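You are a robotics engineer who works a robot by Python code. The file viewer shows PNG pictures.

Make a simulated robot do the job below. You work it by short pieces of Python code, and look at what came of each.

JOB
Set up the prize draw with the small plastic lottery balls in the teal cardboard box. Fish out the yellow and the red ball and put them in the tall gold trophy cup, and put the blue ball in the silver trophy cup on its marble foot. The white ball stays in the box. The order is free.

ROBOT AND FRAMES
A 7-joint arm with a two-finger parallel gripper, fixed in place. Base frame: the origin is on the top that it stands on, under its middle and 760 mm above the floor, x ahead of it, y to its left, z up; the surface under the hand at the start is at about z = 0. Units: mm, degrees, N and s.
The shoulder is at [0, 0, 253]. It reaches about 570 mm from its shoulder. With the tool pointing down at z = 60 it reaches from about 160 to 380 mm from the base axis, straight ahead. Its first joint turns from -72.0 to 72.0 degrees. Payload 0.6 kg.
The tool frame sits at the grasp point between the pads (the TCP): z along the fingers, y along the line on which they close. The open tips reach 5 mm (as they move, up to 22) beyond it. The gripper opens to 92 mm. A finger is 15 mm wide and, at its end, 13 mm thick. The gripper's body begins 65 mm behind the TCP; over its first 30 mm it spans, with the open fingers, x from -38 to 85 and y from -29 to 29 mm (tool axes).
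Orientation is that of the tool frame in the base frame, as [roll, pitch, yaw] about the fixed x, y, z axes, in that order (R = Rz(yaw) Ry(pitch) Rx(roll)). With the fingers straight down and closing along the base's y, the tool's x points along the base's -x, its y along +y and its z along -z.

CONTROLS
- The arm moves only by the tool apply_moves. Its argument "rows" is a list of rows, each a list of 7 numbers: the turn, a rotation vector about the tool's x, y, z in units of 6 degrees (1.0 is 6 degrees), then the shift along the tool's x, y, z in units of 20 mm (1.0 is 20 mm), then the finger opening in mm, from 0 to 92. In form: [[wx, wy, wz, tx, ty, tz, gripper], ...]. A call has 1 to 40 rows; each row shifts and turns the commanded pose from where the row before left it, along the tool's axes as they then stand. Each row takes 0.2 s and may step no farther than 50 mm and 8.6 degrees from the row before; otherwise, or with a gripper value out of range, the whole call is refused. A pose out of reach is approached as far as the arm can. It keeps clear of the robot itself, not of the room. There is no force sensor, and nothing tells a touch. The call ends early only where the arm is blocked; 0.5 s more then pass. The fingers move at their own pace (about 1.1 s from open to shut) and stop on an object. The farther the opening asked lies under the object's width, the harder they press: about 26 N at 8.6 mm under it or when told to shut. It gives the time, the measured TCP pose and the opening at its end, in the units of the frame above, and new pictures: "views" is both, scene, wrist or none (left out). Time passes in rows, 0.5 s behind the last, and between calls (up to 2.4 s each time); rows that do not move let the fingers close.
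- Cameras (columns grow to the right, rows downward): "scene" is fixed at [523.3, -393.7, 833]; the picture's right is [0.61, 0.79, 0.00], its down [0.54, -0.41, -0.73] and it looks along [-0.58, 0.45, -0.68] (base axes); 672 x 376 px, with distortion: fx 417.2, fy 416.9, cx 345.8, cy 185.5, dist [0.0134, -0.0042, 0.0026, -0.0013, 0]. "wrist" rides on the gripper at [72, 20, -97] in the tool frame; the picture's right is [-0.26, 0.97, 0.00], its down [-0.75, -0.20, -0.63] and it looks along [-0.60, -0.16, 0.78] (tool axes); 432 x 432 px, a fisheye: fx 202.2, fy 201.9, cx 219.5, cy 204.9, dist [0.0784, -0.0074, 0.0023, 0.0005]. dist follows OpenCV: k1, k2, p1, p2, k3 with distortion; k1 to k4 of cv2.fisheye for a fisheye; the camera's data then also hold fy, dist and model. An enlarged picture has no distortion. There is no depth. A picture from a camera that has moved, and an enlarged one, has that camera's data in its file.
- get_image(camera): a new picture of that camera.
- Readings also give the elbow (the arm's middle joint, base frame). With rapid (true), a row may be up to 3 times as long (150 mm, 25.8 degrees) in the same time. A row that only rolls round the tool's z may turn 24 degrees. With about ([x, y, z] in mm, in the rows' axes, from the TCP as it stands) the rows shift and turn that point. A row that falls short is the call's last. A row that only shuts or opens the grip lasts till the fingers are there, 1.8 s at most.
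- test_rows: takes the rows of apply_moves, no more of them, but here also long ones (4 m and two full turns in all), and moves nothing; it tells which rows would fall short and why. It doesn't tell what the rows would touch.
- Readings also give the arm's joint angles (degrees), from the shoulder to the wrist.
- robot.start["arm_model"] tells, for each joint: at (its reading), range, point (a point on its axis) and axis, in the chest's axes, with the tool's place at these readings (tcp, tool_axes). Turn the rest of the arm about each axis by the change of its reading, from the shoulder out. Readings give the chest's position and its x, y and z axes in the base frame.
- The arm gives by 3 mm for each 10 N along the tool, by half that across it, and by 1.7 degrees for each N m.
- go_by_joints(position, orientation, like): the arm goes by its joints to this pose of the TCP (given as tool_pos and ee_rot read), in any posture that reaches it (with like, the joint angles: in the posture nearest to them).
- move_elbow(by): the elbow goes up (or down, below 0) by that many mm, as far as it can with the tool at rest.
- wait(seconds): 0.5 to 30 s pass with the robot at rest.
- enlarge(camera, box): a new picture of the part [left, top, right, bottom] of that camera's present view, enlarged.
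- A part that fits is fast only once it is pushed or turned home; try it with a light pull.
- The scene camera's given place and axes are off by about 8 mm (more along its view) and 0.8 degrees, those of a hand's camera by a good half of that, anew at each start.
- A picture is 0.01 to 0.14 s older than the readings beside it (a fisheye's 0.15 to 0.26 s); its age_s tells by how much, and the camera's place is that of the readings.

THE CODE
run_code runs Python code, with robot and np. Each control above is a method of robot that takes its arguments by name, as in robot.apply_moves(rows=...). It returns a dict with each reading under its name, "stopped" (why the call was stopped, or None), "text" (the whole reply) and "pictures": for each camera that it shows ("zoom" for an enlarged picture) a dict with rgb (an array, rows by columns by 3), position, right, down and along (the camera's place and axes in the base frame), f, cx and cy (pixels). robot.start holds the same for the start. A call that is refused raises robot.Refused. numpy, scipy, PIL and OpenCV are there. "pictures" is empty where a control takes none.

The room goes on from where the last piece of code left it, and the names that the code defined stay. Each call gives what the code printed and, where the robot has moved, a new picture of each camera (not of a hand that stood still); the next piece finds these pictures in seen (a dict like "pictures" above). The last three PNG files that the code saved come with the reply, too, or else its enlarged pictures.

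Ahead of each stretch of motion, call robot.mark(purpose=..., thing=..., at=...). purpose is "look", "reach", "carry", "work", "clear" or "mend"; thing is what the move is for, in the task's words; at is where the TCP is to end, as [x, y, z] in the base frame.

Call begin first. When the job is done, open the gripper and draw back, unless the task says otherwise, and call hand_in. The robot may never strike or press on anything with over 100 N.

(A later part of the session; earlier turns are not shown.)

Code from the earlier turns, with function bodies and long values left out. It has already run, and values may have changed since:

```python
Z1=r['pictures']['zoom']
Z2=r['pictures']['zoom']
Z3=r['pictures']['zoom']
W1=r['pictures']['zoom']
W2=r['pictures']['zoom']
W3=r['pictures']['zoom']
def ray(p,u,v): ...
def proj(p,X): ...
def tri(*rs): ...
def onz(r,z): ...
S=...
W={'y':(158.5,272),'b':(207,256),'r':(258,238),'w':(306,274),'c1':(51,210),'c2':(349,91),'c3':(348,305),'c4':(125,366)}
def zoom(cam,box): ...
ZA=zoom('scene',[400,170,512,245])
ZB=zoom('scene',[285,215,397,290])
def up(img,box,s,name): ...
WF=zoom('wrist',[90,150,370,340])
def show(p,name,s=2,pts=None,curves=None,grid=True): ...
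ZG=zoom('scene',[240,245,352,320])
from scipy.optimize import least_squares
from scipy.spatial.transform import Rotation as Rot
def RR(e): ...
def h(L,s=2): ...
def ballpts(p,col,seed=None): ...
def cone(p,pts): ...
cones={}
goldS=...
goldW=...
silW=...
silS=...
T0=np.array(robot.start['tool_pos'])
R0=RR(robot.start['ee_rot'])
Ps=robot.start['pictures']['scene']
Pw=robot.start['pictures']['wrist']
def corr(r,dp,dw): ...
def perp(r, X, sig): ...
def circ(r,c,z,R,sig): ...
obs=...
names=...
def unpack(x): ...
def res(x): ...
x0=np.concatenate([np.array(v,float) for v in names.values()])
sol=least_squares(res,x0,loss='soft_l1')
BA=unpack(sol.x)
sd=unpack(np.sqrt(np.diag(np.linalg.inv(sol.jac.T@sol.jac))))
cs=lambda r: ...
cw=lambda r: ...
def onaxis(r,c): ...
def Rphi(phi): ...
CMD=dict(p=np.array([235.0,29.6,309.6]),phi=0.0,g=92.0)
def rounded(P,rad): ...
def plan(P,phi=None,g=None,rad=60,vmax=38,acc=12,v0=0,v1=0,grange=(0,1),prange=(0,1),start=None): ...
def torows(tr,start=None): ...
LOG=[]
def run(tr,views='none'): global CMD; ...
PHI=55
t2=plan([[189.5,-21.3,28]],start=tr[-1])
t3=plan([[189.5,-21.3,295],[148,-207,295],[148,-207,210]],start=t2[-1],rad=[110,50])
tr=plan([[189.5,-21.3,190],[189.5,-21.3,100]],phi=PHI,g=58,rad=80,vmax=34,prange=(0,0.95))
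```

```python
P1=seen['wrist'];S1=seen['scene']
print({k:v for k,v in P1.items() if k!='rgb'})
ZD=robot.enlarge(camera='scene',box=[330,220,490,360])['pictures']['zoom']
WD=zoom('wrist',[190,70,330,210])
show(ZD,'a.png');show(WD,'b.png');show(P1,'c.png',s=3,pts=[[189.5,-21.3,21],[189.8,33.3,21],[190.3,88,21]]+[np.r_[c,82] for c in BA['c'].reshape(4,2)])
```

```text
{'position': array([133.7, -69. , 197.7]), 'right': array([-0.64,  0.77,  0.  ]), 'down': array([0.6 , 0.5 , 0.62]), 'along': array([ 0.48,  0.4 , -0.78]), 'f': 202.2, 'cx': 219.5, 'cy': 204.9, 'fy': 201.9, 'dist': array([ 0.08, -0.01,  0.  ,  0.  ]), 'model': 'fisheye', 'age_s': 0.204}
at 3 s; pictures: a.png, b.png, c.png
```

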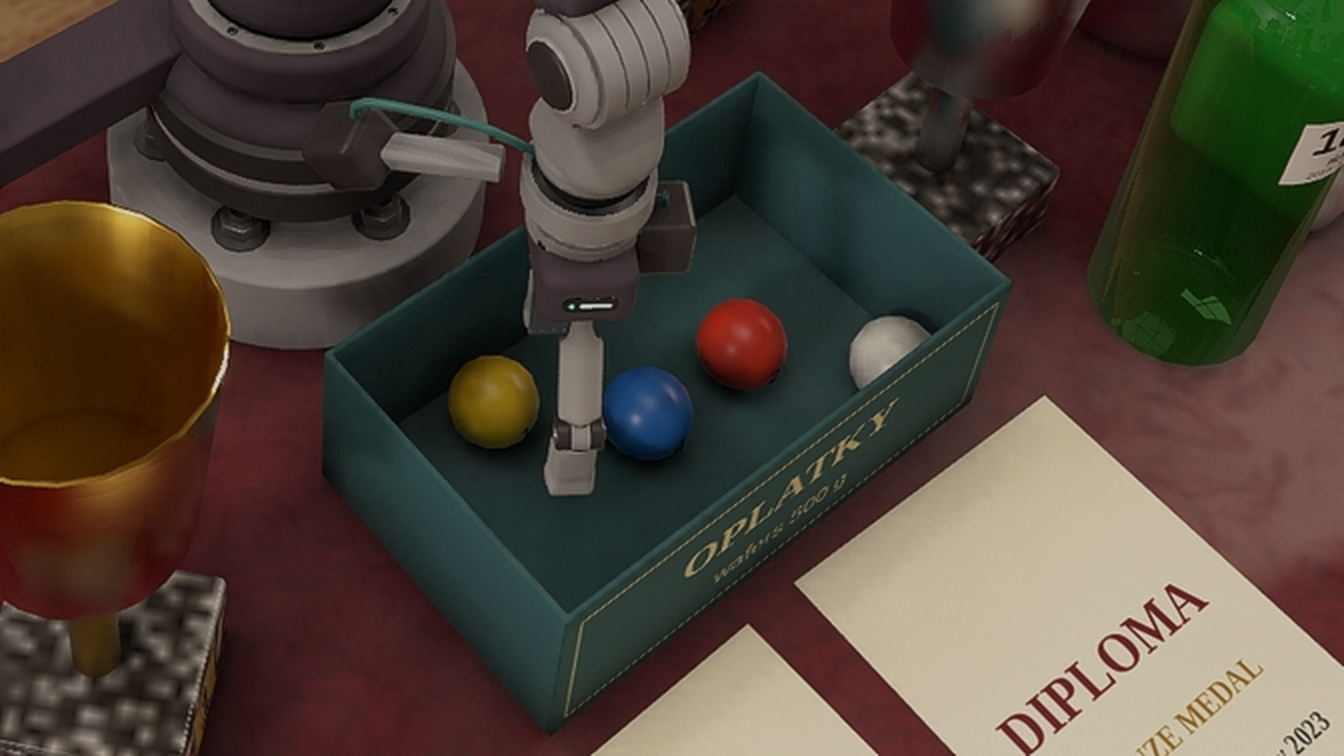

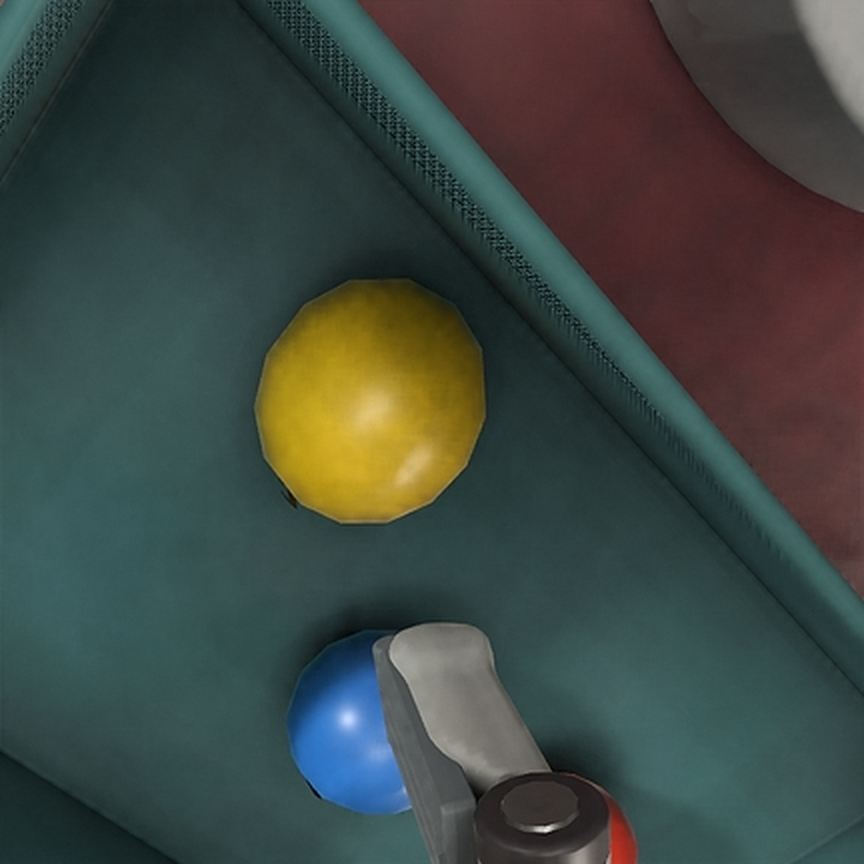

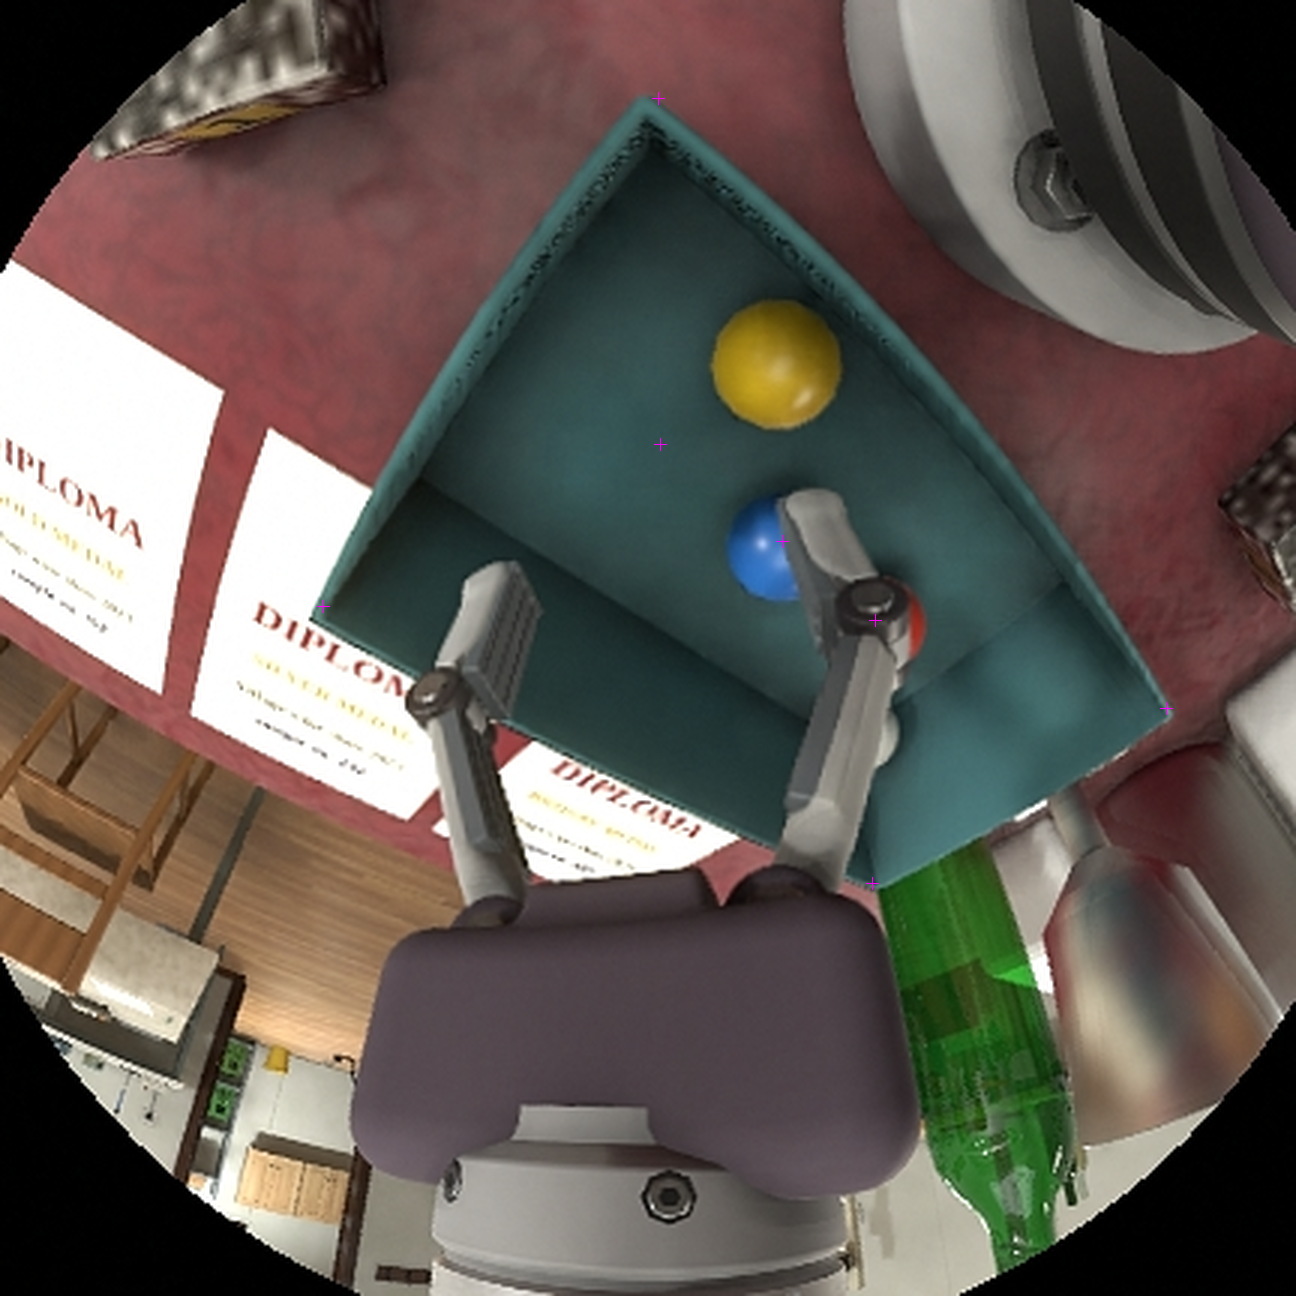

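```python
def camR(p): return np.stack([p['right'],p['down'],p['along']],1)
def wcorr(p,r,o,n=None):
    C=camR(p);dp=C@o['wp'];dw=C@o['ww']
    if n is not None: dp=dp+n[:3];dw=dw+n[3:]
    return corr(r,dp,dw)
cones['s','y2']=cone(ZD,ballpts(ZD,'y',(247,200)));cones['w','y2']=cone(WD,ballpts(WD,'y',(185,200)))
c_old=cone(P1,ballpts(P1,'y',(258,121)));print('at rest?',onz((P1['position'],c_old[0]),21),onz((WD['position'],cones['w','y2'][0]),21))
bl=h([(380,630),(345,636),(305,672),(288,728),(298,773),(325,800),(360,813),(395,812)])
cones['w1','b']=cone(WD,bl)
obs['c1']=[ray(P1,*q) for q in h([(647,98),(1171,714),(876,888),(314,619)],3)]
obs['ft1']=[ray(P1,*q) for q in h([(844,30),(858,120),(915,225),(1010,305),(1100,345)],3)]
names.update(y2=[146,-12],n0=[0]*6,n1=[0]*6,fh=[0])
def res(x):
    o=unpack(x);cs=lambda r:corr(r,o['sp'],o['sw']);cw=lambda r:wcorr(Pw,r,o,o['n0']);c1=lambda r:wcorr(P1,r,o,o['n1']);e=[]
    e+=[o['sp']@Ps['right']/6,o['sp']@Ps['down']/6,o['sp']@Ps['along']/10]+list(o['sw']/0.5)+list(o['wp']/2.8)+list(o['ww']/0.3)+[(o['fl'][0]-2)/1,o['fh'][0]]
    for k in ('n0','n1'): e+=list(o[k][:3]/0.6)+list(o[k][3:]/0.15)
    L=[(k,c,p,f,sg) for k in 'ybr' for c,p,f,sg in (('s',Ps,cs,.03),('w',Pw,cw,.12))]+[('y2','s',Ps,cs,.04),('y2','w',P1,c1,.12),('b','w1',P1,c1,.25)]
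    for k,c,p,f,sg in L:
        X=np.r_[o[k],o['rad']+o['fl']]
        r=f((p['position'],cones[c,k][0]));e+=list(perp(r,X,sg));e+=[(np.linalg.norm(X-r[0])*np.sin(cones[c,k][1])-o['rad'][0])/.4]
    for k in 'gs':
        c=o[k];e+=[circ(cs(r),c[:2],c[2],c[3],1) for r in obs[k+'S']]+[circ(cw(r),c[:2],c[2],c[3],1) for r in obs[k+'W']]
    R,z,a=o['sc'];sc=lambda i:np.array([R*np.cos(np.radians(a+45*i)),R*np.sin(np.radians(a+45*i)),z])
    for i,r in zip((0,1,2,-1),obs['scS']): e+=list(perp(cs(r),sc(i),.04))
    for i,r in enumerate(obs['scW']): e+=list(perp(cw(r),sc(i),.15))
    C=o['c'].reshape(4,2)
    for i in range(4): X=np.r_[C[i],o['bh']];e+=list(perp(cs(obs['cS'][i]),X,.08))+list(perp(cw(obs['cW'][i]),X,.2))+list(perp(c1(obs['c1'][i]),X,.3))
    for i,r in zip((0,3),obs['bot']): e+=list(perp(cs(r),np.r_[C[i],0],.12))
    X=np.r_[o['d'],0.3];e+=list(perp(cs(obs['dS']),X,.05))+list(perp(cw(obs['dW']),X,.2))
    a,b,c=o['k']
    for sg,r in zip((-1,1),obs['kW']): e+=list(perp(wcorr(Pw,r,o),T0+R0@[a,sg*b,c],.8))
    e+=[circ(cw(r),np.zeros(2),0,o['ft'][0],1.5) for r in obs['ftW']]+[circ(cs(r),np.zeros(2),0,o['ft'][0],1.5) for r in obs['ftS']]+[circ(c1(r),np.zeros(2),0,o['ft'][0],1.5) for r in obs['ft1']]
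    return np.array(e)
x0=np.concatenate([np.array(v,float) for v in names.values()])
sol=least_squares(res,x0,loss='soft_l1');BA=unpack(sol.x);sd=unpack(np.sqrt(np.diag(np.linalg.inv(sol.jac.T@sol.jac))))
for k in BA: print(k,BA[k],'+-',sd[k])
print(sol.cost,len(sol.fun));print(np.round(sol.fun,1))
for p,rr in ((Pw,robot.start),(P1,LOG[-1])):
    Rt=RR(rr['ee_rot']);print(Rt.T@(p['position']-rr['tool_pos']),Rt.T@camR(p)@BA['wp'])
```

```text
at rest? [148.03 -12.11  21.  ] [150.02 -11.99  21.  ]
sp [-7.37 -6.58 -8.32] +- [4.21 5.05 4.36]
sw [ 1.03 -0.13 -0.12] +- [0.29 0.23 0.28]
wp [ 2.95 -2.33  2.45] +- [1.12 1.61 1.43]
ww [-0.17 -0.23 -0.18] +- [0.23 0.23 0.23]
y [190.85 -20.12] +- [1.08 1.06]
b [190.61  34.81] +- [1.07 1.11]
r [190.87  89.78] +- [1.16 1.26]
rad [18.48] +- [0.18]
fl [2.55] +- [1.02]
g [ 150.39 -207.95  238.24   51.78] +- [1.3  1.39 1.7  0.31]
s [180.62 218.58 202.61  44.08] +- [1.21 1.93 2.16 0.41]
sc [ 46.72 149.08 -72.84] +- [0.42 1.66 0.57]
c [121.54 -78.68 121.22 159.82 260.61 160.32 260.4  -78.12] +- [1.06 0.9  1.41 1.6  1.61 1.79 1.46 1.33]
bh [81.05] +- [1.52]
d [280.35 186.33] +- [1.89 2.07]
k [ -1.18  63.21 -26.2 ] +- [5.73 4.67 5.83]
ft [86.4] +- [0.96]
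y2 [148.56 -11.61] +- [1.01 0.94]
n0 [ 0.05  0.39 -0.09 -0.08 -0.03  0.04] +- [0.58 0.73 0.59 0.16 0.14 0.14]
n1 [ 0.17 -0.17 -0.03 -0.01  0.01 -0.04] +- [0.61 0.61 0.57 0.14 0.14 0.14]
fh [-0.] +- [1.]
31.715529364120847 221
[-1.6  0.8  0.7  2.1 -0.3 -0.2  1.1 -0.8  0.9 -0.6 -0.8 -0.6  0.5 -0.
  0.1  0.6 -0.2 -0.5 -0.2  0.3  0.3 -0.3 -0.  -0.1  0.1 -0.2  0.   0.2
  0.1 -0.4 -0.  -0.3  0.1  1.5  0.1 -0.1 -0.1 -0.2 -0.2 -0.3  0.   1.8
  0.  -0.2 -0.1 -0.2 -0.1  0.3  0.  -0.3  0.2  0.7  0.2 -0.7 -0.1 -0.3
 -0.1 -0.4  0.   0.5  0.3  0.2 -0.1  0.3  0.4  0.1  0.3  0.4  0.1  0.3
  0.2  0.6  0.1  0.3 -0.1  0.3  0.2 -0.1  0.   0.6  0.4 -0.2  0.   0.
  0.5  0.6 -0.3 -1.5 -2.9 -2.3 -0.6  0.6  1.  -0.3 -0.6 -0.6 -0.8 -0.6
 -0.  -0.5  0.5 -0.3 -0.5  0.2  1.3  0.7 -0.6 -0.3  0.  -1.  -0.   0.3
  0.1  0.1  0.1 -0.1 -0.3 -0.5  0.4  0.9 -0.3 -0.5 -0.1  0.7 -0.2  0.3
  0.1 -0.1  0.   0.2 -0.1  0.7  0.6 -0.1 -0.3 -0.   0.2 -0.1 -0.3 -0.1
 -0.5 -0.3  0.2 -0.2 -0.   0.1  0.1  0.2 -0.1  0.2  0.2 -0.1  0.1 -0.2
 -0.1  0.3 -0.6  0.2 -0.   0.7 -0.1 -0.3 -0.2  0.   0.3 -0.4 -0.2 -0.2
  0.2  0.5 -0.4 -0.1  0.   0.1 -0.6 -0.2 -0.1  0.5  0.9  0.6  0.7  0.1
  0.1  0.1  0.  -0.1 -0.5 -0.  -0.7 -1.  -0.  -1.2 -0.6  0.2 -0.1  0.6
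  0.5  0.6 -3.6 -1.  -0.  -0.   0.  -0.   0.   0.  -0.  -0.7 -0.6 -0.4
 -0.5 -0.8  0.3  0.1  0.3  0.4 -0.2  0.4  0.1  0.3  5.2]
[ 70.03  21.1  -98.72] [-0.5   2.92  3.37]
[ 70.73  17.99 -98.49] [-0.49  2.93  3.37]
at 3 s; pictures: none, as the robot has not moved
```

```python
g=robot.get_image(camera='wrist');print(g['text'])
P1b=g['pictures']['wrist']
for p in (P1,P1b):
    c=cone(p,ballpts(p,'y',(258,121)));print(onz((p['position'],c[0]),21),np.degrees(c[1]))
WD2=zoom('wrist',[190,70,330,210]);c=cone(WD2,ballpts(WD2,'y',(185,200)));print(onz((WD2['position'],c[0]),21),np.degrees(c[1]))
ZD2=zoom('scene',[330,220,490,360])
for p in (ZD,ZD2):
    c=cone(p,ballpts(p,'y',(247,200)));print(onz(corr((p['position'],c[0]),BA['sp'],BA['sw']),21))
def Rpose(phi,tilt=0):  # tilt>0: fingers point back toward the base (-x), wrist leans out
    return Rot.from_euler('y',tilt,degrees=True).as_matrix()@Rphi(phi)
print(Rpose(0,15)[:,2])
def torows(tr,start=None):
    a=start or CMD;rows=[]
    for b in tr:
        Ra=Rpose(a['phi'],a.get('tilt',0));w=Rot.from_matrix(Ra.T@Rpose(b['phi'],b.get('tilt',0))).as_rotvec(degrees=True)/6;t=Ra.T@(b['p']-a['p'])/20
        rows.append([float(x) for x in (*w,*t,b['g'])]);a=b
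    return rows
for phi in (0,20):
  for tilt in (0,8,12,16,20,25):
    zt=Rpose(phi,tilt)[:,2];G=np.array([149,-12,21])-7*zt
    tr=[dict(p=G-75*zt,phi=phi,tilt=tilt,g=58),dict(p=G,phi=phi,tilt=tilt,g=58)]
    print(phi,tilt,robot.test_rows(rows=torows(tr))['text'])
```

```text
taken
[148.03 -12.11  21.  ] 5.863762339337647
[150.29 -12.63  21.  ] 5.838946908018955
[150.04 -12.    21.  ] 5.7522975618477945
[147.96 -11.41  21.  ]
[147.94 -11.39  21.  ]
[-0.26  0.   -0.97]
0 0 would fall short: row 2 (row 2: the arm would meet the robot's body; short by 22.0 mm and 0.0 degrees; no clear posture reaches the last pose from here; it does with the tool turned by [-11.0, 11.0, 0.0] degrees about the base axes)
0 8 every row is in reach
0 12 every row is in reach
0 16 every row is in reach
0 20 every row is in reach
0 25 every row is in reach
20 0 would fall short: row 2 (row 2: the arm would meet the robot's body; short by 17.0 mm and 0.0 degrees; no clear posture reaches the last pose from here; it does with the tool turned by [-14.0, 6.0, 0.0] degrees about the base axes)
20 8 every row is in reach
20 12 every row is in reach
20 16 every row is in reach
20 20 every row is in reach
20 25 every row is in reach
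at 3 s; pictures: scene, wrist, 021_zoom.png, 022_zoom.png
```

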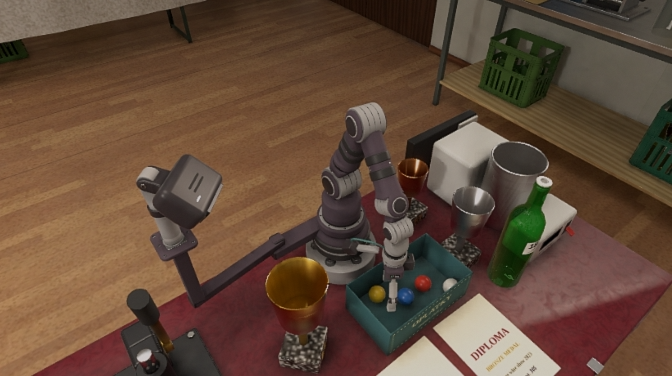

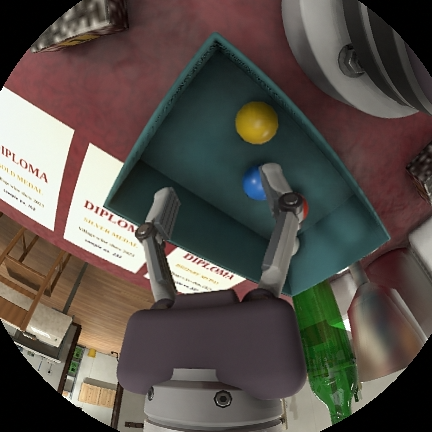

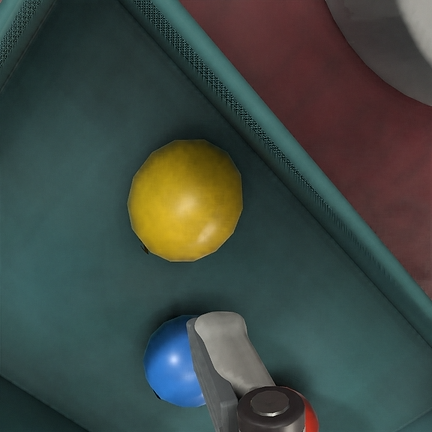

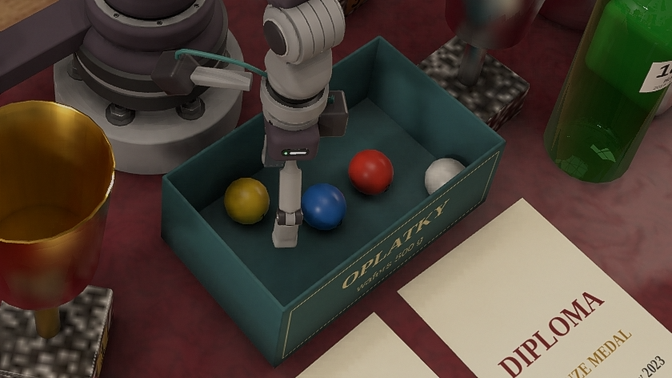

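```python
def addtilt(tr,t1,rng=(0,1),start=None):
    t0=(start or CMD).get('tilt',0);n=len(tr)
    for i,b in enumerate(tr):
        f=np.clip(((i+1)/n-rng[0])/(rng[1]-rng[0]),0,1);f=0.5*f+0.5*f*f*(3-2*f);b['tilt']=t0+(t1-t0)*f
    return tr
def maxstep(tr,start=None):
    a=np.array(torows(tr,start));return len(a),np.linalg.norm(a[:,:3],axis=1).max()*6,np.linalg.norm(a[:,3:6],axis=1).max()*20
zt=Rpose(5,15)[:,2];GY=np.array([148.7,-11.8,21])-7.5*zt
tr=addtilt(plan([GY-68*zt,GY-42*zt],phi=5,rad=20,vmax=7,acc=4,prange=(0,0.95)),15,(0,0.9))
print(maxstep(tr),robot.test_rows(rows=torows(tr))['text'])
for b in tr:
    R=Rpose(b['phi'],b['tilt']);pts=np.array([b['p']+R@[sx*10,sy*47,z] for sx in (-1,1) for sy in (-1,1) for z in (17,-20)])
    print(b['p'],round(b['phi']),round(b['tilt']),pts.min(0),pts.max(0))
assert maxstep(tr)[1]<8.6
robot.mark(purpose='reach',thing='yellow ball',at=[float(x) for x in GY])
r=run(tr)
```

```text
(9, np.float64(7.629293192595256), np.float64(6.450736343120971)) every row is in reach
[187.89 -20.58  99.54] 51 1 [144.66 -57.86  81.62] [231.18  16.7  120.46]
[183.32 -18.55  98.13] 46 3 [141.87 -58.54  79.03] [224.93  21.44 120.23]
[177.87 -16.25  95.56] 39 5 [139.07 -59.01  75.3 ] [216.93  26.51 118.81]
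[172.93 -14.33  91.9 ] 32 7 [137.63 -59.48  70.75] [208.61  30.83 116.02]
[168.77 -12.93  87.18] 25 10 [137.57 -59.8   65.59] [200.46  33.94 111.72]
[165.58 -12.11  81.63] 18 12 [138.72 -59.91  60.11] [193.05  35.7  106.1 ]
[163.34 -11.81  75.59] 12 14 [140.56 -59.86  54.52] [186.83  36.24  99.57]
[161.98 -11.8   70.58] 7 15 [142.56 -59.66  50.14] [182.18  36.06  93.91]
[161.51 -11.8   68.81] 5 15 [143.53 -59.49  48.75] [180.27  35.89  91.77]
cmd {'p': array([161.51, -11.8 ,  68.81]), 'phi': np.float64(5.0), 'g': 58, 'tilt': np.float64(15.0)} 
 time_s: 5.2
tool_pos: [161.7, -11.0, 69.2]
ee_rot: [178.6, -15.1, -174.6]
finger_gap: 58.3
joint angles: [-2.7, 28.6, -7.3, 126.9, -3.2, 39.8, -7.5]
elbow: [111.1, 4.7, 411.3]
joints allow a turn about the tool's z of: [180.0, -170.0]
chest position: [-0.6, 1.2, 254.1]
chest axes: [[1.0, 0.0, 0.0], [0.0, 1.0, 0.0], [0.0, 0.0, 1.0]]
at 5 s; pictures: scene, wrist
```

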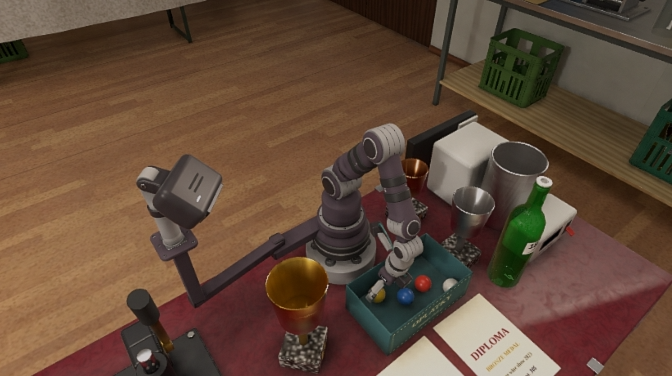

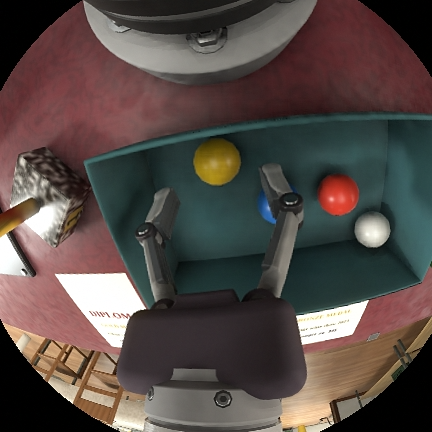

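```python
def wfix(p,r): return wcorr(p,r,BA)
def locate(col,guess,half=40,z=21.0):
    P=robot.get_image(camera='wrist')['pictures']['wrist'];u,v=proj(P,guess)[0]
    Z=zoom('wrist',[int(u-half),int(v-half),int(u+half),int(v+half)])
    d,a=cone(Z,ballpts(Z,col,proj(Z,guess)[0]));o,d=wfix(Z,(Z['position'],d))
    X1=onz((o,d),z);X2=o+d*18.48/np.sin(a);print(col,'on plane',X1,'by size',X2);return X1,X2,Z
X1,X2,Zy=locate('y',[148.7,-11.8,21]);_,_,Zr=locate('r',[190.9,89.8,21])
rr=LOG[-1];Rt=RR(rr['ee_rot']);print('tool frame',Rt.T@(X1-rr['tool_pos']),Rt.T@(X2-rr['tool_pos']),'cmd',Rpose(5,15).T@(X1-CMD['p']))
ZF=zoom('wrist',[130,130,320,270]);show(ZF,'a.png')
for p in (ZF,): print(Rt.T@(p['position']-rr['tool_pos']))
```

```text
y on plane [147.01  -8.93  21.  ] by size [147.58  -9.21  18.08]
r on plane [189.05  91.41  21.  ] by size [191.41  94.19  15.91]
tool frame [ 1.37  2.21 50.36] [ 0.09  1.82 53.03] cmd [ 1.38  3.   49.94]
[ 70.43  20.57 -95.59]
at 5 s; pictures: a.png
```

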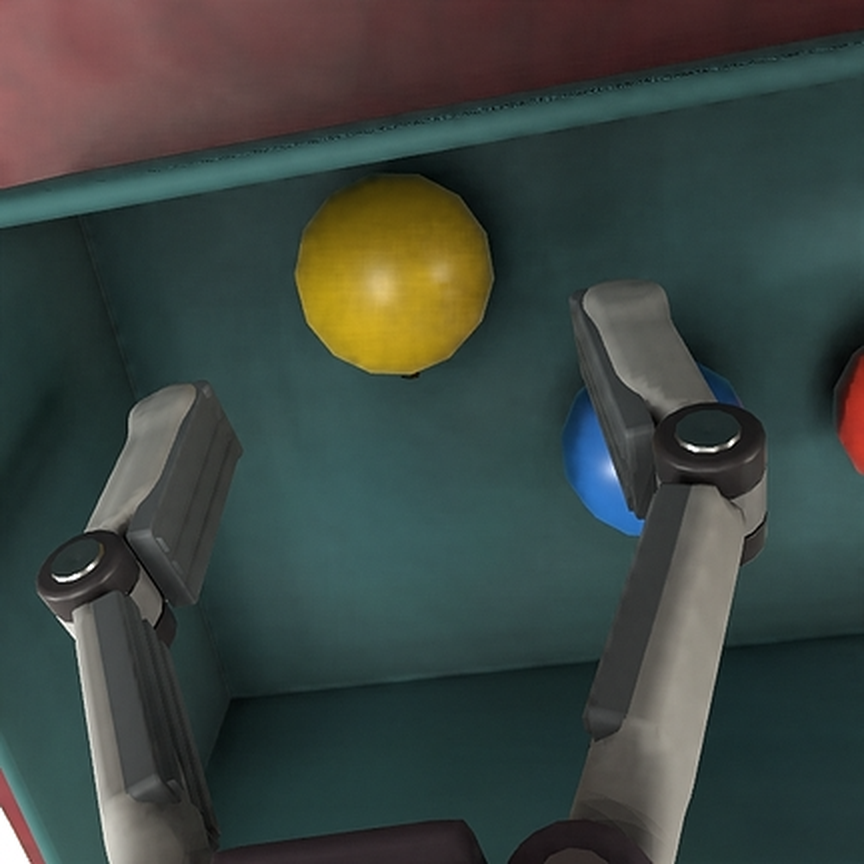

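```python
Ct=np.mean([RR(rr['ee_rot']).T@camR(p) for p,rr in ((Pw,robot.start),(P1,LOG[0]),(ZF,LOG[1]))],0)
u_,_,v_=np.linalg.svd(Ct);Ct=u_@v_;print(np.round(Ct.T,3))
Ctc=Ct@Rot.from_rotvec(np.radians(BA['ww'])).as_matrix()
def tray(p,d): return Ctc@(camR(p).T@d)
kn=[tray(ZF,ray(ZF,*q)[1]) for q in h([(77,560),(708,428)])]
kn0=[tray(WF,ray(WF,*q)[1]) for q in h([(115,411),(684,305)])]
tp=[tray(ZF,ray(ZF,*q)[1]) for q in h([(206,380),(572,294),(242,451)])]
def f(x):
    c=x[:3];kx,ky,kz,kz0,tz,tw=x[3:];e=[]
    for s,d,d0,t in zip((-1,1),kn,kn0,tp):
        e+=list(perp((c,d),np.array([kx,s*(29.1+ky),kz]),.2))+list(perp((c,d0),np.array([kx,s*(45.9+ky),kz0]),.2))+list(perp((c,t),np.array([tw,s*29.1,tz]),.3))
    e+=list(perp((c,tp[2]),np.array([-tw,-29.1,tz]),.3))+[(tw-7.2)/.5]+list((c-[71,21,-96])/3)
    return e
s=least_squares(f,[71,21,-96,11,8,-25,-35,16,7.5]);print(s.x,s.cost,np.sqrt(np.diag(np.linalg.inv(s.jac.T@s.jac))))
CT=s.x[:3]
def balltool(Z,col,guess):
    d,a=cone(Z,ballpts(Z,col,guess));return CT+tray(Z,d)*18.48/np.sin(a),tray(Z,d)
B,d=balltool(Zy,'y',(216,216));print(B,CT+d*(50-CT[2])/d[2])
```

```text
[[-0.26  0.96 -0.  ]
 [-0.75 -0.21 -0.62]
 [-0.6  -0.16  0.78]]
[ 69.96  21.14 -96.     7.92   9.6  -22.49 -35.36  14.74   7.33] 0.9177188580281613 [0.92 0.4  3.   1.17 0.9  3.36 3.21 3.31 0.36]
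[ 0.37 -0.64 49.37] [ 0.07 -0.73 50.  ]
at 5 s; pictures: none, as the robot has not moved
```

```python
def hold(n,g,start): return [dict(start,g=g) for _ in range(n)]
GY=CMD['p']+Rpose(5,15)@[0.4,0.3,42]
tr=addtilt(plan([GY],vmax=16,acc=7),15);tr+=hold(1,32,tr[-1])
robot.mark(purpose='reach',thing='yellow ball',at=[float(x) for x in GY])
print(maxstep(tr));r=run(tr)
```

```text
(6, np.float64(0.0), np.float64(14.862952853615468))
cmd {'p': array([150.23, -11.54,  28.35]), 'phi': np.float64(5.0), 'g': 32, 'tilt': np.float64(15.0)} 
 time_s: 7.4
tool_pos: [149.9, -9.8, 27.4]
ee_rot: [178.6, -15.0, -174.7]
finger_gap: 37.0
joint angles: [-2.2, 39.1, -6.5, 129.2, -3.7, 27.0, -7.2]
elbow: [136.4, 5.2, 385.6]
joints allow a turn about the tool's z of: [180.0, -170.0]
chest position: [-0.6, 1.2, 254.1]
chest axes: [[1.0, 0.0, 0.0], [0.0, 1.0, 0.0], [0.0, 0.0, 1.0]]
at 7 s; pictures: scene, wrist
```

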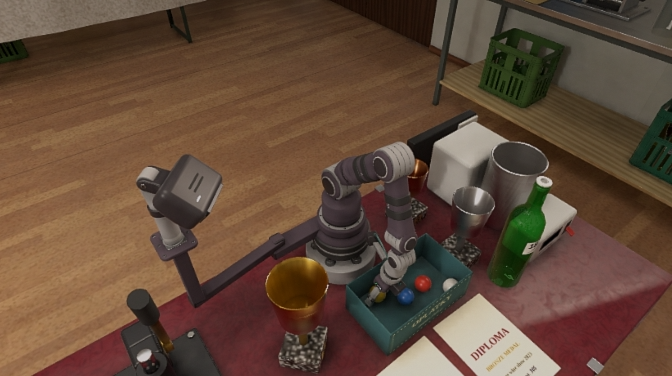

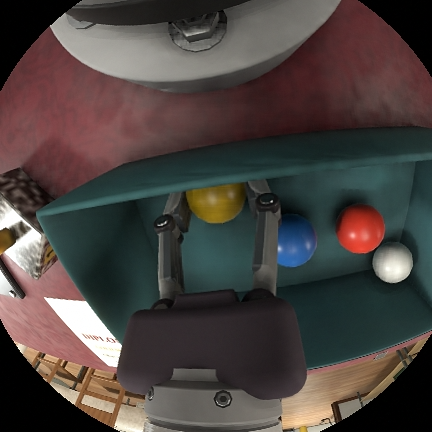

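```python
GOLD=np.array([150.4,-208.0]);SIL=np.array([180.6,218.6])
zt=Rpose(5,15)[:,2]
tr=addtilt(plan([GY-165*zt,[190,-70,305],[GOLD[0],GOLD[1],305],[GOLD[0],GOLD[1],272]],phi=5,rad=[70,70,33],vmax=40,acc=11),0,(0.25,0.8))
def clearance(tr):
    out=[]
    for b in tr:
        R=Rpose(b['phi'],b.get('tilt',0));hw=max(b['g'],37)/2
        loc=[[sx*8,sy*(hw+13),22] for sx in (-1,1) for sy in (-1,1)]+[[sx*10,sy*(hw+18),z] for sx in (-1,1) for sy in (-1,1) for z in (-12,-28)]+[[0,0,27],[18.5,0,8],[-18.5,0,8],[13,0,21],[-13,0,21]]+[[x,y,z] for x in (-38,0,45,85) for y in (-29,35) for z in (-65,-110)]+[[45*np.cos(a),45*np.sin(a),-184] for a in np.arange(8)*np.pi/4]
        P=b['p']+np.array(loc)@R.T;d={}
        for n,c,z0,z1,r0,r1 in (('gold',GOLD,140,238,38.5,51),('sil',SIL,117,202.6,33,43.5),('bottle',[280,268],0,200,39,39),('neck',[280,268],200,305,39,15)):
            rr=np.hypot(*(P[:,:2]-c).T);t=np.clip(((rr-r0)*(r1-r0)+(P[:,2]-z0)*(z1-z0))/((r1-r0)**2+(z1-z0)**2),0,1)
            d[n]=np.hypot(rr-r0-t*(r1-r0),P[:,2]-z0-t*(z1-z0)).min()
        out.append(list(d.values()))
    return np.array(out)
for b,c in zip(tr,clearance(tr)): print(b['p'],round(b['tilt']),c)
t=robot.test_rows(rows=torows(tr))['text'];print(maxstep(tr),t)
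if 'every row' in t and clearance(tr).min()>12:
    robot.mark(purpose='carry',thing='yellow ball',at=[150.4,-208,205]);r=run(tr)
```

```text
[151.75 -11.54  34.03] 15 [112.12 142.78 210.81 210.81]
[155.97 -11.54  49.76] 15 [111.58 145.13 210.18 210.97]
[162.88 -11.54  75.55] 15 [114.44 152.66 208.55 210.32]
[172.34 -11.54 110.87] 15 [111.86 153.27 206.87 206.87]
[181.67 -12.88 148.62] 13 [111.56 153.58 208.71 208.71]
[188.16 -19.08 186.46] 12 [107.11 157.74 218.19 218.19]
[191.3  -30.61 223.46] 9 [ 93.77 172.28 236.83 236.83]
[190.94 -47.58 258.42] 7 [ 81.42 193.84 259.94 259.94]
[186.73 -73.79 286.54] 5 [ 61.51 225.55 290.69 290.69]
[ 178.63 -108.35  301.88] 3 [ 46.69 262.92 328.55 328.48]
[ 168.29 -145.65  305.  ] 1 [ 42.29 299.71 366.77 366.77]
[ 158.21 -180.79  304.81] 0 [ 45.35 333.99 402.33 402.33]
[ 151.87 -202.87  293.18] 0 [ 35.71 353.32 422.72 422.72]
[ 150.48 -207.72  277.87] 0 [ 25.51 355.54 425.41 425.41]
[ 150.4 -208.   272. ] 0 [ 22.05 354.99 424.97 424.97]
(15, np.float64(2.2547791969279585), np.float64(38.90690714834462)) every row is in reach
cmd {'p': array([ 150.4, -208. ,  272. ]), 'phi': np.float64(5.0), 'g': 32, 'tilt': np.float64(0.0)} 
 time_s: 11.1
tool_pos: [151.5, -207.0, 273.1]
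ee_rot: [179.9, 0.0, -174.9]
finger_gap: 37.0
joint angles: [42.7, 17.1, -5.7, 71.0, 40.7, 92.7, -93.9]
elbow: [56.9, -56.6, 429.4]
joints allow a turn about the tool's z of: [310.0, -160.0]
chest position: [-0.6, 1.2, 254.1]
chest axes: [[1.0, 0.0, 0.0], [0.0, 1.0, 0.0], [0.0, 0.0, 1.0]]
at 11 s; pictures: scene, wrist
```

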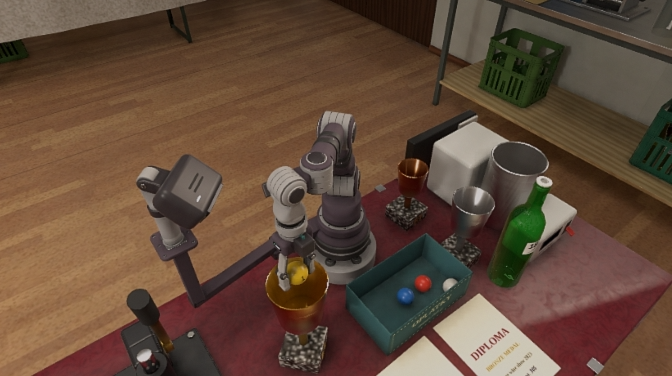

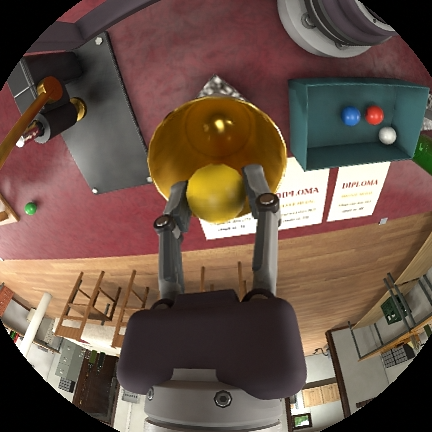

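```python
ZR=zoom('wrist',[135,80,300,245])
def toolcam(Z):
    R=Rpose(CMD['phi'],CMD.get('tilt',0));C=R@Ctc
    return dict(Z,position=CMD['p']+R@CT,right=C[:,0],down=C[:,1],along=C[:,2])
def ring(c,z,R,n=72): a=np.linspace(0,2*np.pi,n,endpoint=False);return np.c_[c[0]+R*np.cos(a),c[1]+R*np.sin(a),np.full(n,z)]
ZRt=toolcam(ZR);show(ZRt,'a.png',curves=[ring(GOLD,238.2,51.8),ring(GOLD,140,37.8)])
ZS=zoom('scene',[240,220,352,330]);show(ZS,'b.png')
```

```text
at 11 s; pictures: a.png, b.png
```

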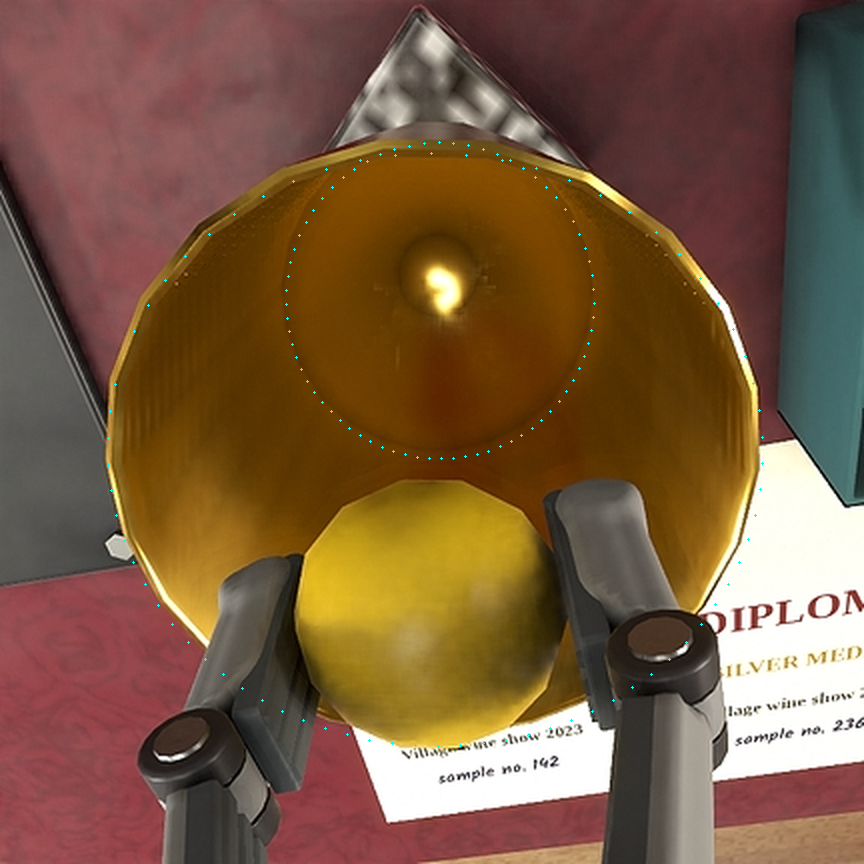

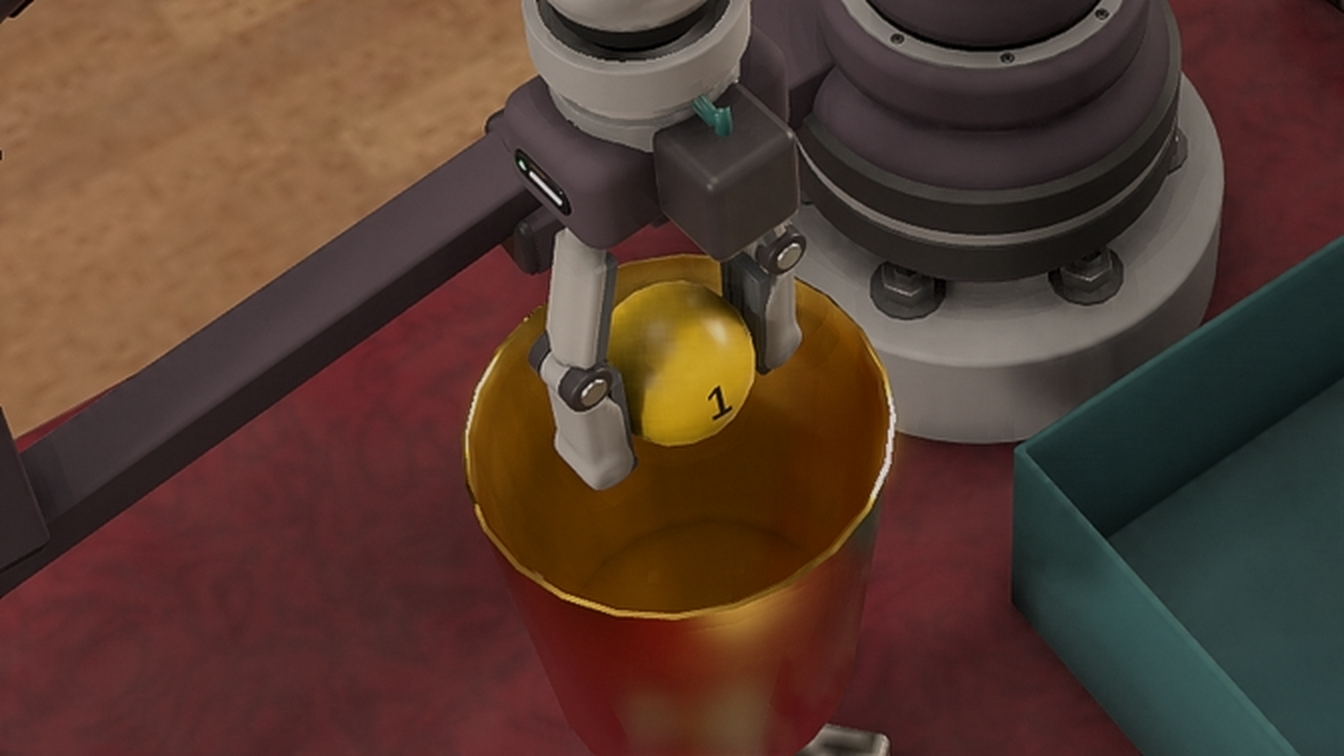

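```python
rp=h([(107,440),(113,375),(137,305),(195,230),(280,172),(400,139),(520,148),(600,175),(680,240),(730,315),(757,390),(760,450),(748,520),(720,590),(580,703),(340,722),(175,620),(130,545)])
def fitrim(Zt,rp,x0,R):
    rs=[ray(Zt,*q) for q in rp];s=least_squares(lambda x:[circ(r,x[:2],x[2],R,1) for r in rs],x0);print(s.x,np.round(s.fun,1));return s.x
gx=fitrim(ZRt,rp,[150,-208,238],51.8)
print(balltool(ZR,'y',(215,305)) if False else '')
d,a=cone(ZR,h([(296,610),(305,550),(345,505),(400,481),(465,481),(515,510),(555,570),(548,680),(510,728),(450,748),(395,742),(335,705)]));print('ball in tool',CT+tray(ZR,d)*18.48/np.sin(a))
for z in (215,205,195): print(z,clearance([dict(p=np.r_[GOLD,z],phi=5,g=g) for g in (37,44)])[:,0])
```

```text
[ 148.67 -207.96  236.85] [-0.1 -0.1  0.1 -0.1 -0.2 -0.1 -0.   0.4  0.1 -0.2  0.  -0.1 -0.1  0.6
 -0.5 -0.1  0.4 -0. ]

ball in tool [ 0.43 -0.3   5.83]
215 [11.66  8.3 ]
205 [10.39  7.03]
195 [9.13 5.77]
at 11 s; pictures: none, as the robot has not moved
```

```python
GOLD=np.array([149.0,-208.0])
robot.mark(purpose='carry',thing='yellow ball',at=[149,-208,198])
tr=addtilt(plan([[149,-208,198]],vmax=24,acc=9),0);r=run(tr)
robot.mark(purpose='clear',thing='yellow ball',at=[149,-208,198])
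r=run(hold(1,44,CMD))
```

```text
cmd {'p': array([ 149., -208.,  198.]), 'phi': np.float64(5.0), 'g': 32, 'tilt': np.float64(0.0)} 
 time_s: 13.6
tool_pos: [149.3, -207.6, 198.1]
ee_rot: [179.9, 0.0, -174.9]
finger_gap: 37.0
joint angles: [50.9, 15.0, -4.8, 96.5, -3.6, 68.6, -57.1]
elbow: [43.4, -58.0, 427.4]
joints allow a turn about the tool's z of: [240.0, -150.0]
chest position: [-0.6, 1.2, 254.1]
chest axes: [[1.0, 0.0, 0.0], [0.0, 1.0, 0.0], [0.0, 0.0, 1.0]]
cmd {'p': array([ 149., -208.,  198.]), 'phi': np.float64(5.0), 'g': 44, 'tilt': np.float64(0.0)} 
 time_s: 14.2
tool_pos: [149.3, -207.6, 198.0]
ee_rot: [179.9, 0.0, -174.9]
finger_gap: 43.8
joint angles: [50.9, 15.0, -4.7, 96.5, -3.6, 68.6, -57.1]
elbow: [43.4, -58.0, 427.4]
joints allow a turn about the tool's z of: [240.0, -150.0]
chest position: [-0.6, 1.2, 254.1]
chest axes: [[1.0, 0.0, 0.0], [0.0, 1.0, 0.0], [0.0, 0.0, 1.0]]
at 14 s; pictures: scene, wrist
```

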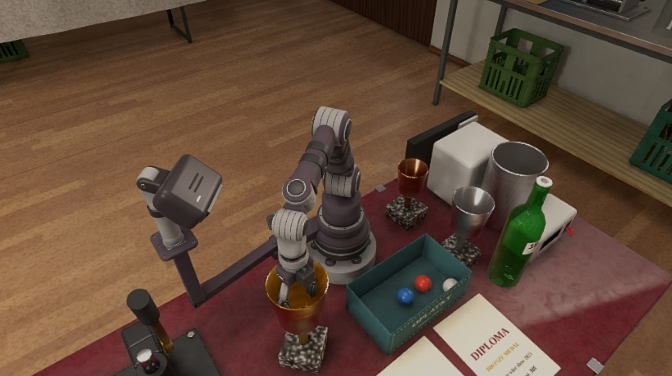

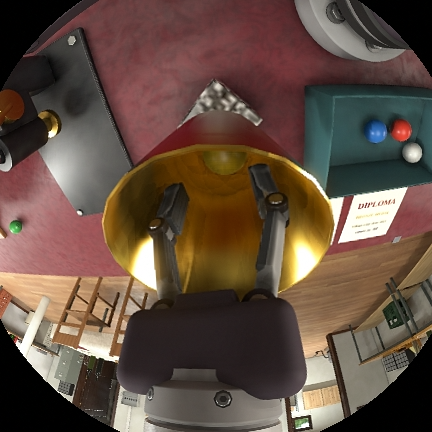

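```python
Zc=zoom('scene',[360,265,472,328])
for k,sd_ in (('b',(273,188)),('r',(377,111))): print(k,onz(corr((Zc['position'],cone(Zc,ballpts(Zc,k,sd_))[0]),BA['sp'],BA['sw']),21))
BL=np.array([190.6,34.8])
tr=addtilt(plan([[149,-208,305],[185,-50,305],[BL[0],BL[1],190],[BL[0],BL[1],72]],phi=55,g=58,rad=[50,75,70],vmax=40,acc=11,grange=(0.4,1),prange=(0.25,0.92)),0)
for b,c in zip(tr,clearance(tr)): print(b['p'],round(b['phi']),b['g'],c)
t=robot.test_rows(rows=torows(tr))['text'];print(maxstep(tr),t)
if 'every row' in t and clearance(tr).min()>4 and clearance(tr)[4:].min()>20:
    robot.mark(purpose='reach',thing='blue ball',at=[190.6,34.8,28.5]);r=run(tr)
```

```text
b [191.07  34.2   21.  ]
r [190.99  89.85  21.  ]
[ 149.   -208.    204.16] 5 44 [  6.93 343.47 414.06 414.06]
[ 149.   -208.    221.17] 5 44 [  9.08 344.56 415.07 415.07]
[ 149.   -208.    249.06] 5 44 [ 13.59 348.14 418.22 418.22]
[ 150.59 -201.01  285.7 ] 5 44 [ 26.9  346.79 416.86 416.86]
[ 158.01 -168.46  304.5 ] 8 44 [ 40.86 318.52 387.84 387.84]
[ 166.84 -129.7   305.  ] 12 44 [ 45.3  280.93 349.9  349.86]
[175.28 -91.04 301.93] 17 58 [ 51.29 236.78 306.43 306.19]
[182.1  -54.27 288.84] 22 58 [ 74.12 198.26 269.28 269.18]
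[186.46 -22.76 265.23] 28 58 [101.94 162.28 236.48 236.48]
[188.42   1.72 234.05] 34 58 [107.3  134.56 212.75 208.47]
[189.62  19.95 198.79] 39 58 [104.   113.32 186.03 184.57]
[190.35  31.07 160.69] 45 58 [108.41  95.8  167.8  167.8 ]
[190.6   34.77 123.06] 49 58 [108.76  90.07 164.18 164.61]
[190.6   34.8   95.17] 53 58 [110.34  89.02 165.87 165.96]
[190.6   34.8   78.16] 55 58 [111.87  90.23 166.89 167.31]
[190.6  34.8  72. ] 55 58 [112.65  90.98 166.89 167.86]
(16, np.float64(5.817690652606879), np.float64(39.7541977883271)) every row is in reach
cmd {'p': array([190.6,  34.8,  72. ]), 'phi': np.float64(55.0), 'g': 58, 'tilt': np.float64(0.0)} 
 time_s: 18.3
tool_pos: [191.1, 36.1, 70.6]
ee_rot: [-180.0, -0.2, -125.2]
finger_gap: 57.8
joint angles: [-22.7, 23.9, -14.5, 132.3, -6.1, 24.5, -42.9]
elbow: [93.7, 32.4, 415.5]
joints allow a turn about the tool's z of: [210.0, -130.0]
chest position: [-0.6, 1.2, 254.1]
chest axes: [[1.0, 0.0, 0.0], [0.0, 1.0, 0.0], [0.0, 0.0, 1.0]]
at 18 s; pictures: scene, wrist, 054_zoom.png
```

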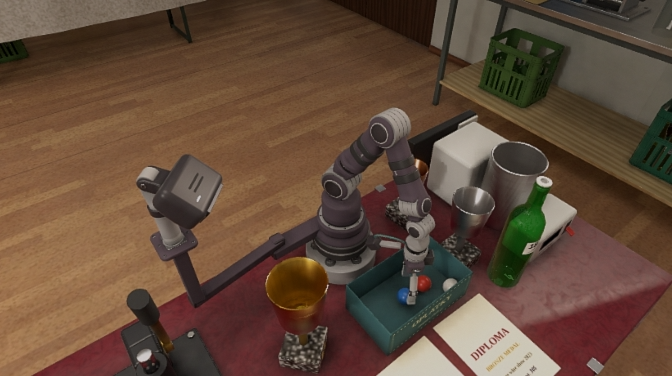

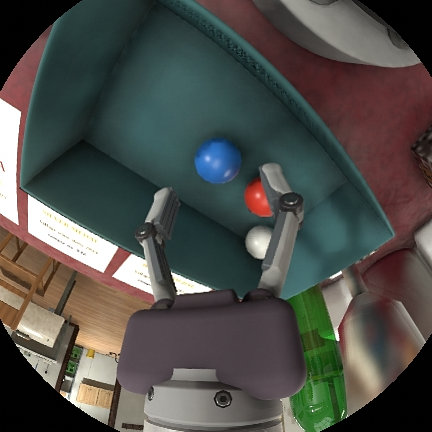

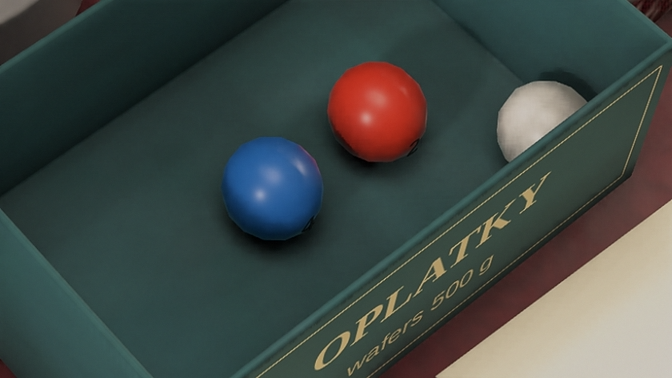

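```python
def grasp(col,name):
    Z=zoom('wrist',[180,122,256,198]);B,d=balltool(Z,col,(216,216));print('ball in tool',B)
    if abs(B[0])>5 or abs(B[1])>5 or abs(B[2]-50)>5: print('not centred, no move');return
    G=CMD['p']+Rpose(CMD['phi'],0)@[B[0],B[1],0];G[2]=29.0
    tr=addtilt(plan([G],vmax=16,acc=7),0);tr+=hold(1,32,tr[-1])
    robot.mark(purpose='reach',thing=name,at=[float(x) for x in G]);return run(tr)
r=grasp('b','blue ball')
```

```text
ball in tool [ 0.64  0.11 50.55]
cmd {'p': array([190.15,  34.34,  29.  ]), 'phi': np.float64(55.0), 'g': 32, 'tilt': np.float64(0.0)} 
 time_s: 20.3
tool_pos: [190.9, 34.3, 27.2]
ee_rot: [179.9, -0.2, -125.2]
finger_gap: 36.8
joint angles: [-17.9, 36.5, -9.7, 131.1, -5.7, 12.9, -43.5]
elbow: [124.7, 37.1, 392.0]
joints allow a turn about the tool's z of: [220.0, -130.0]
chest position: [-0.6, 1.2, 254.1]
chest axes: [[1.0, 0.0, 0.0], [0.0, 1.0, 0.0], [0.0, 0.0, 1.0]]
at 20 s; pictures: scene, wrist, 058_zoom.png
```

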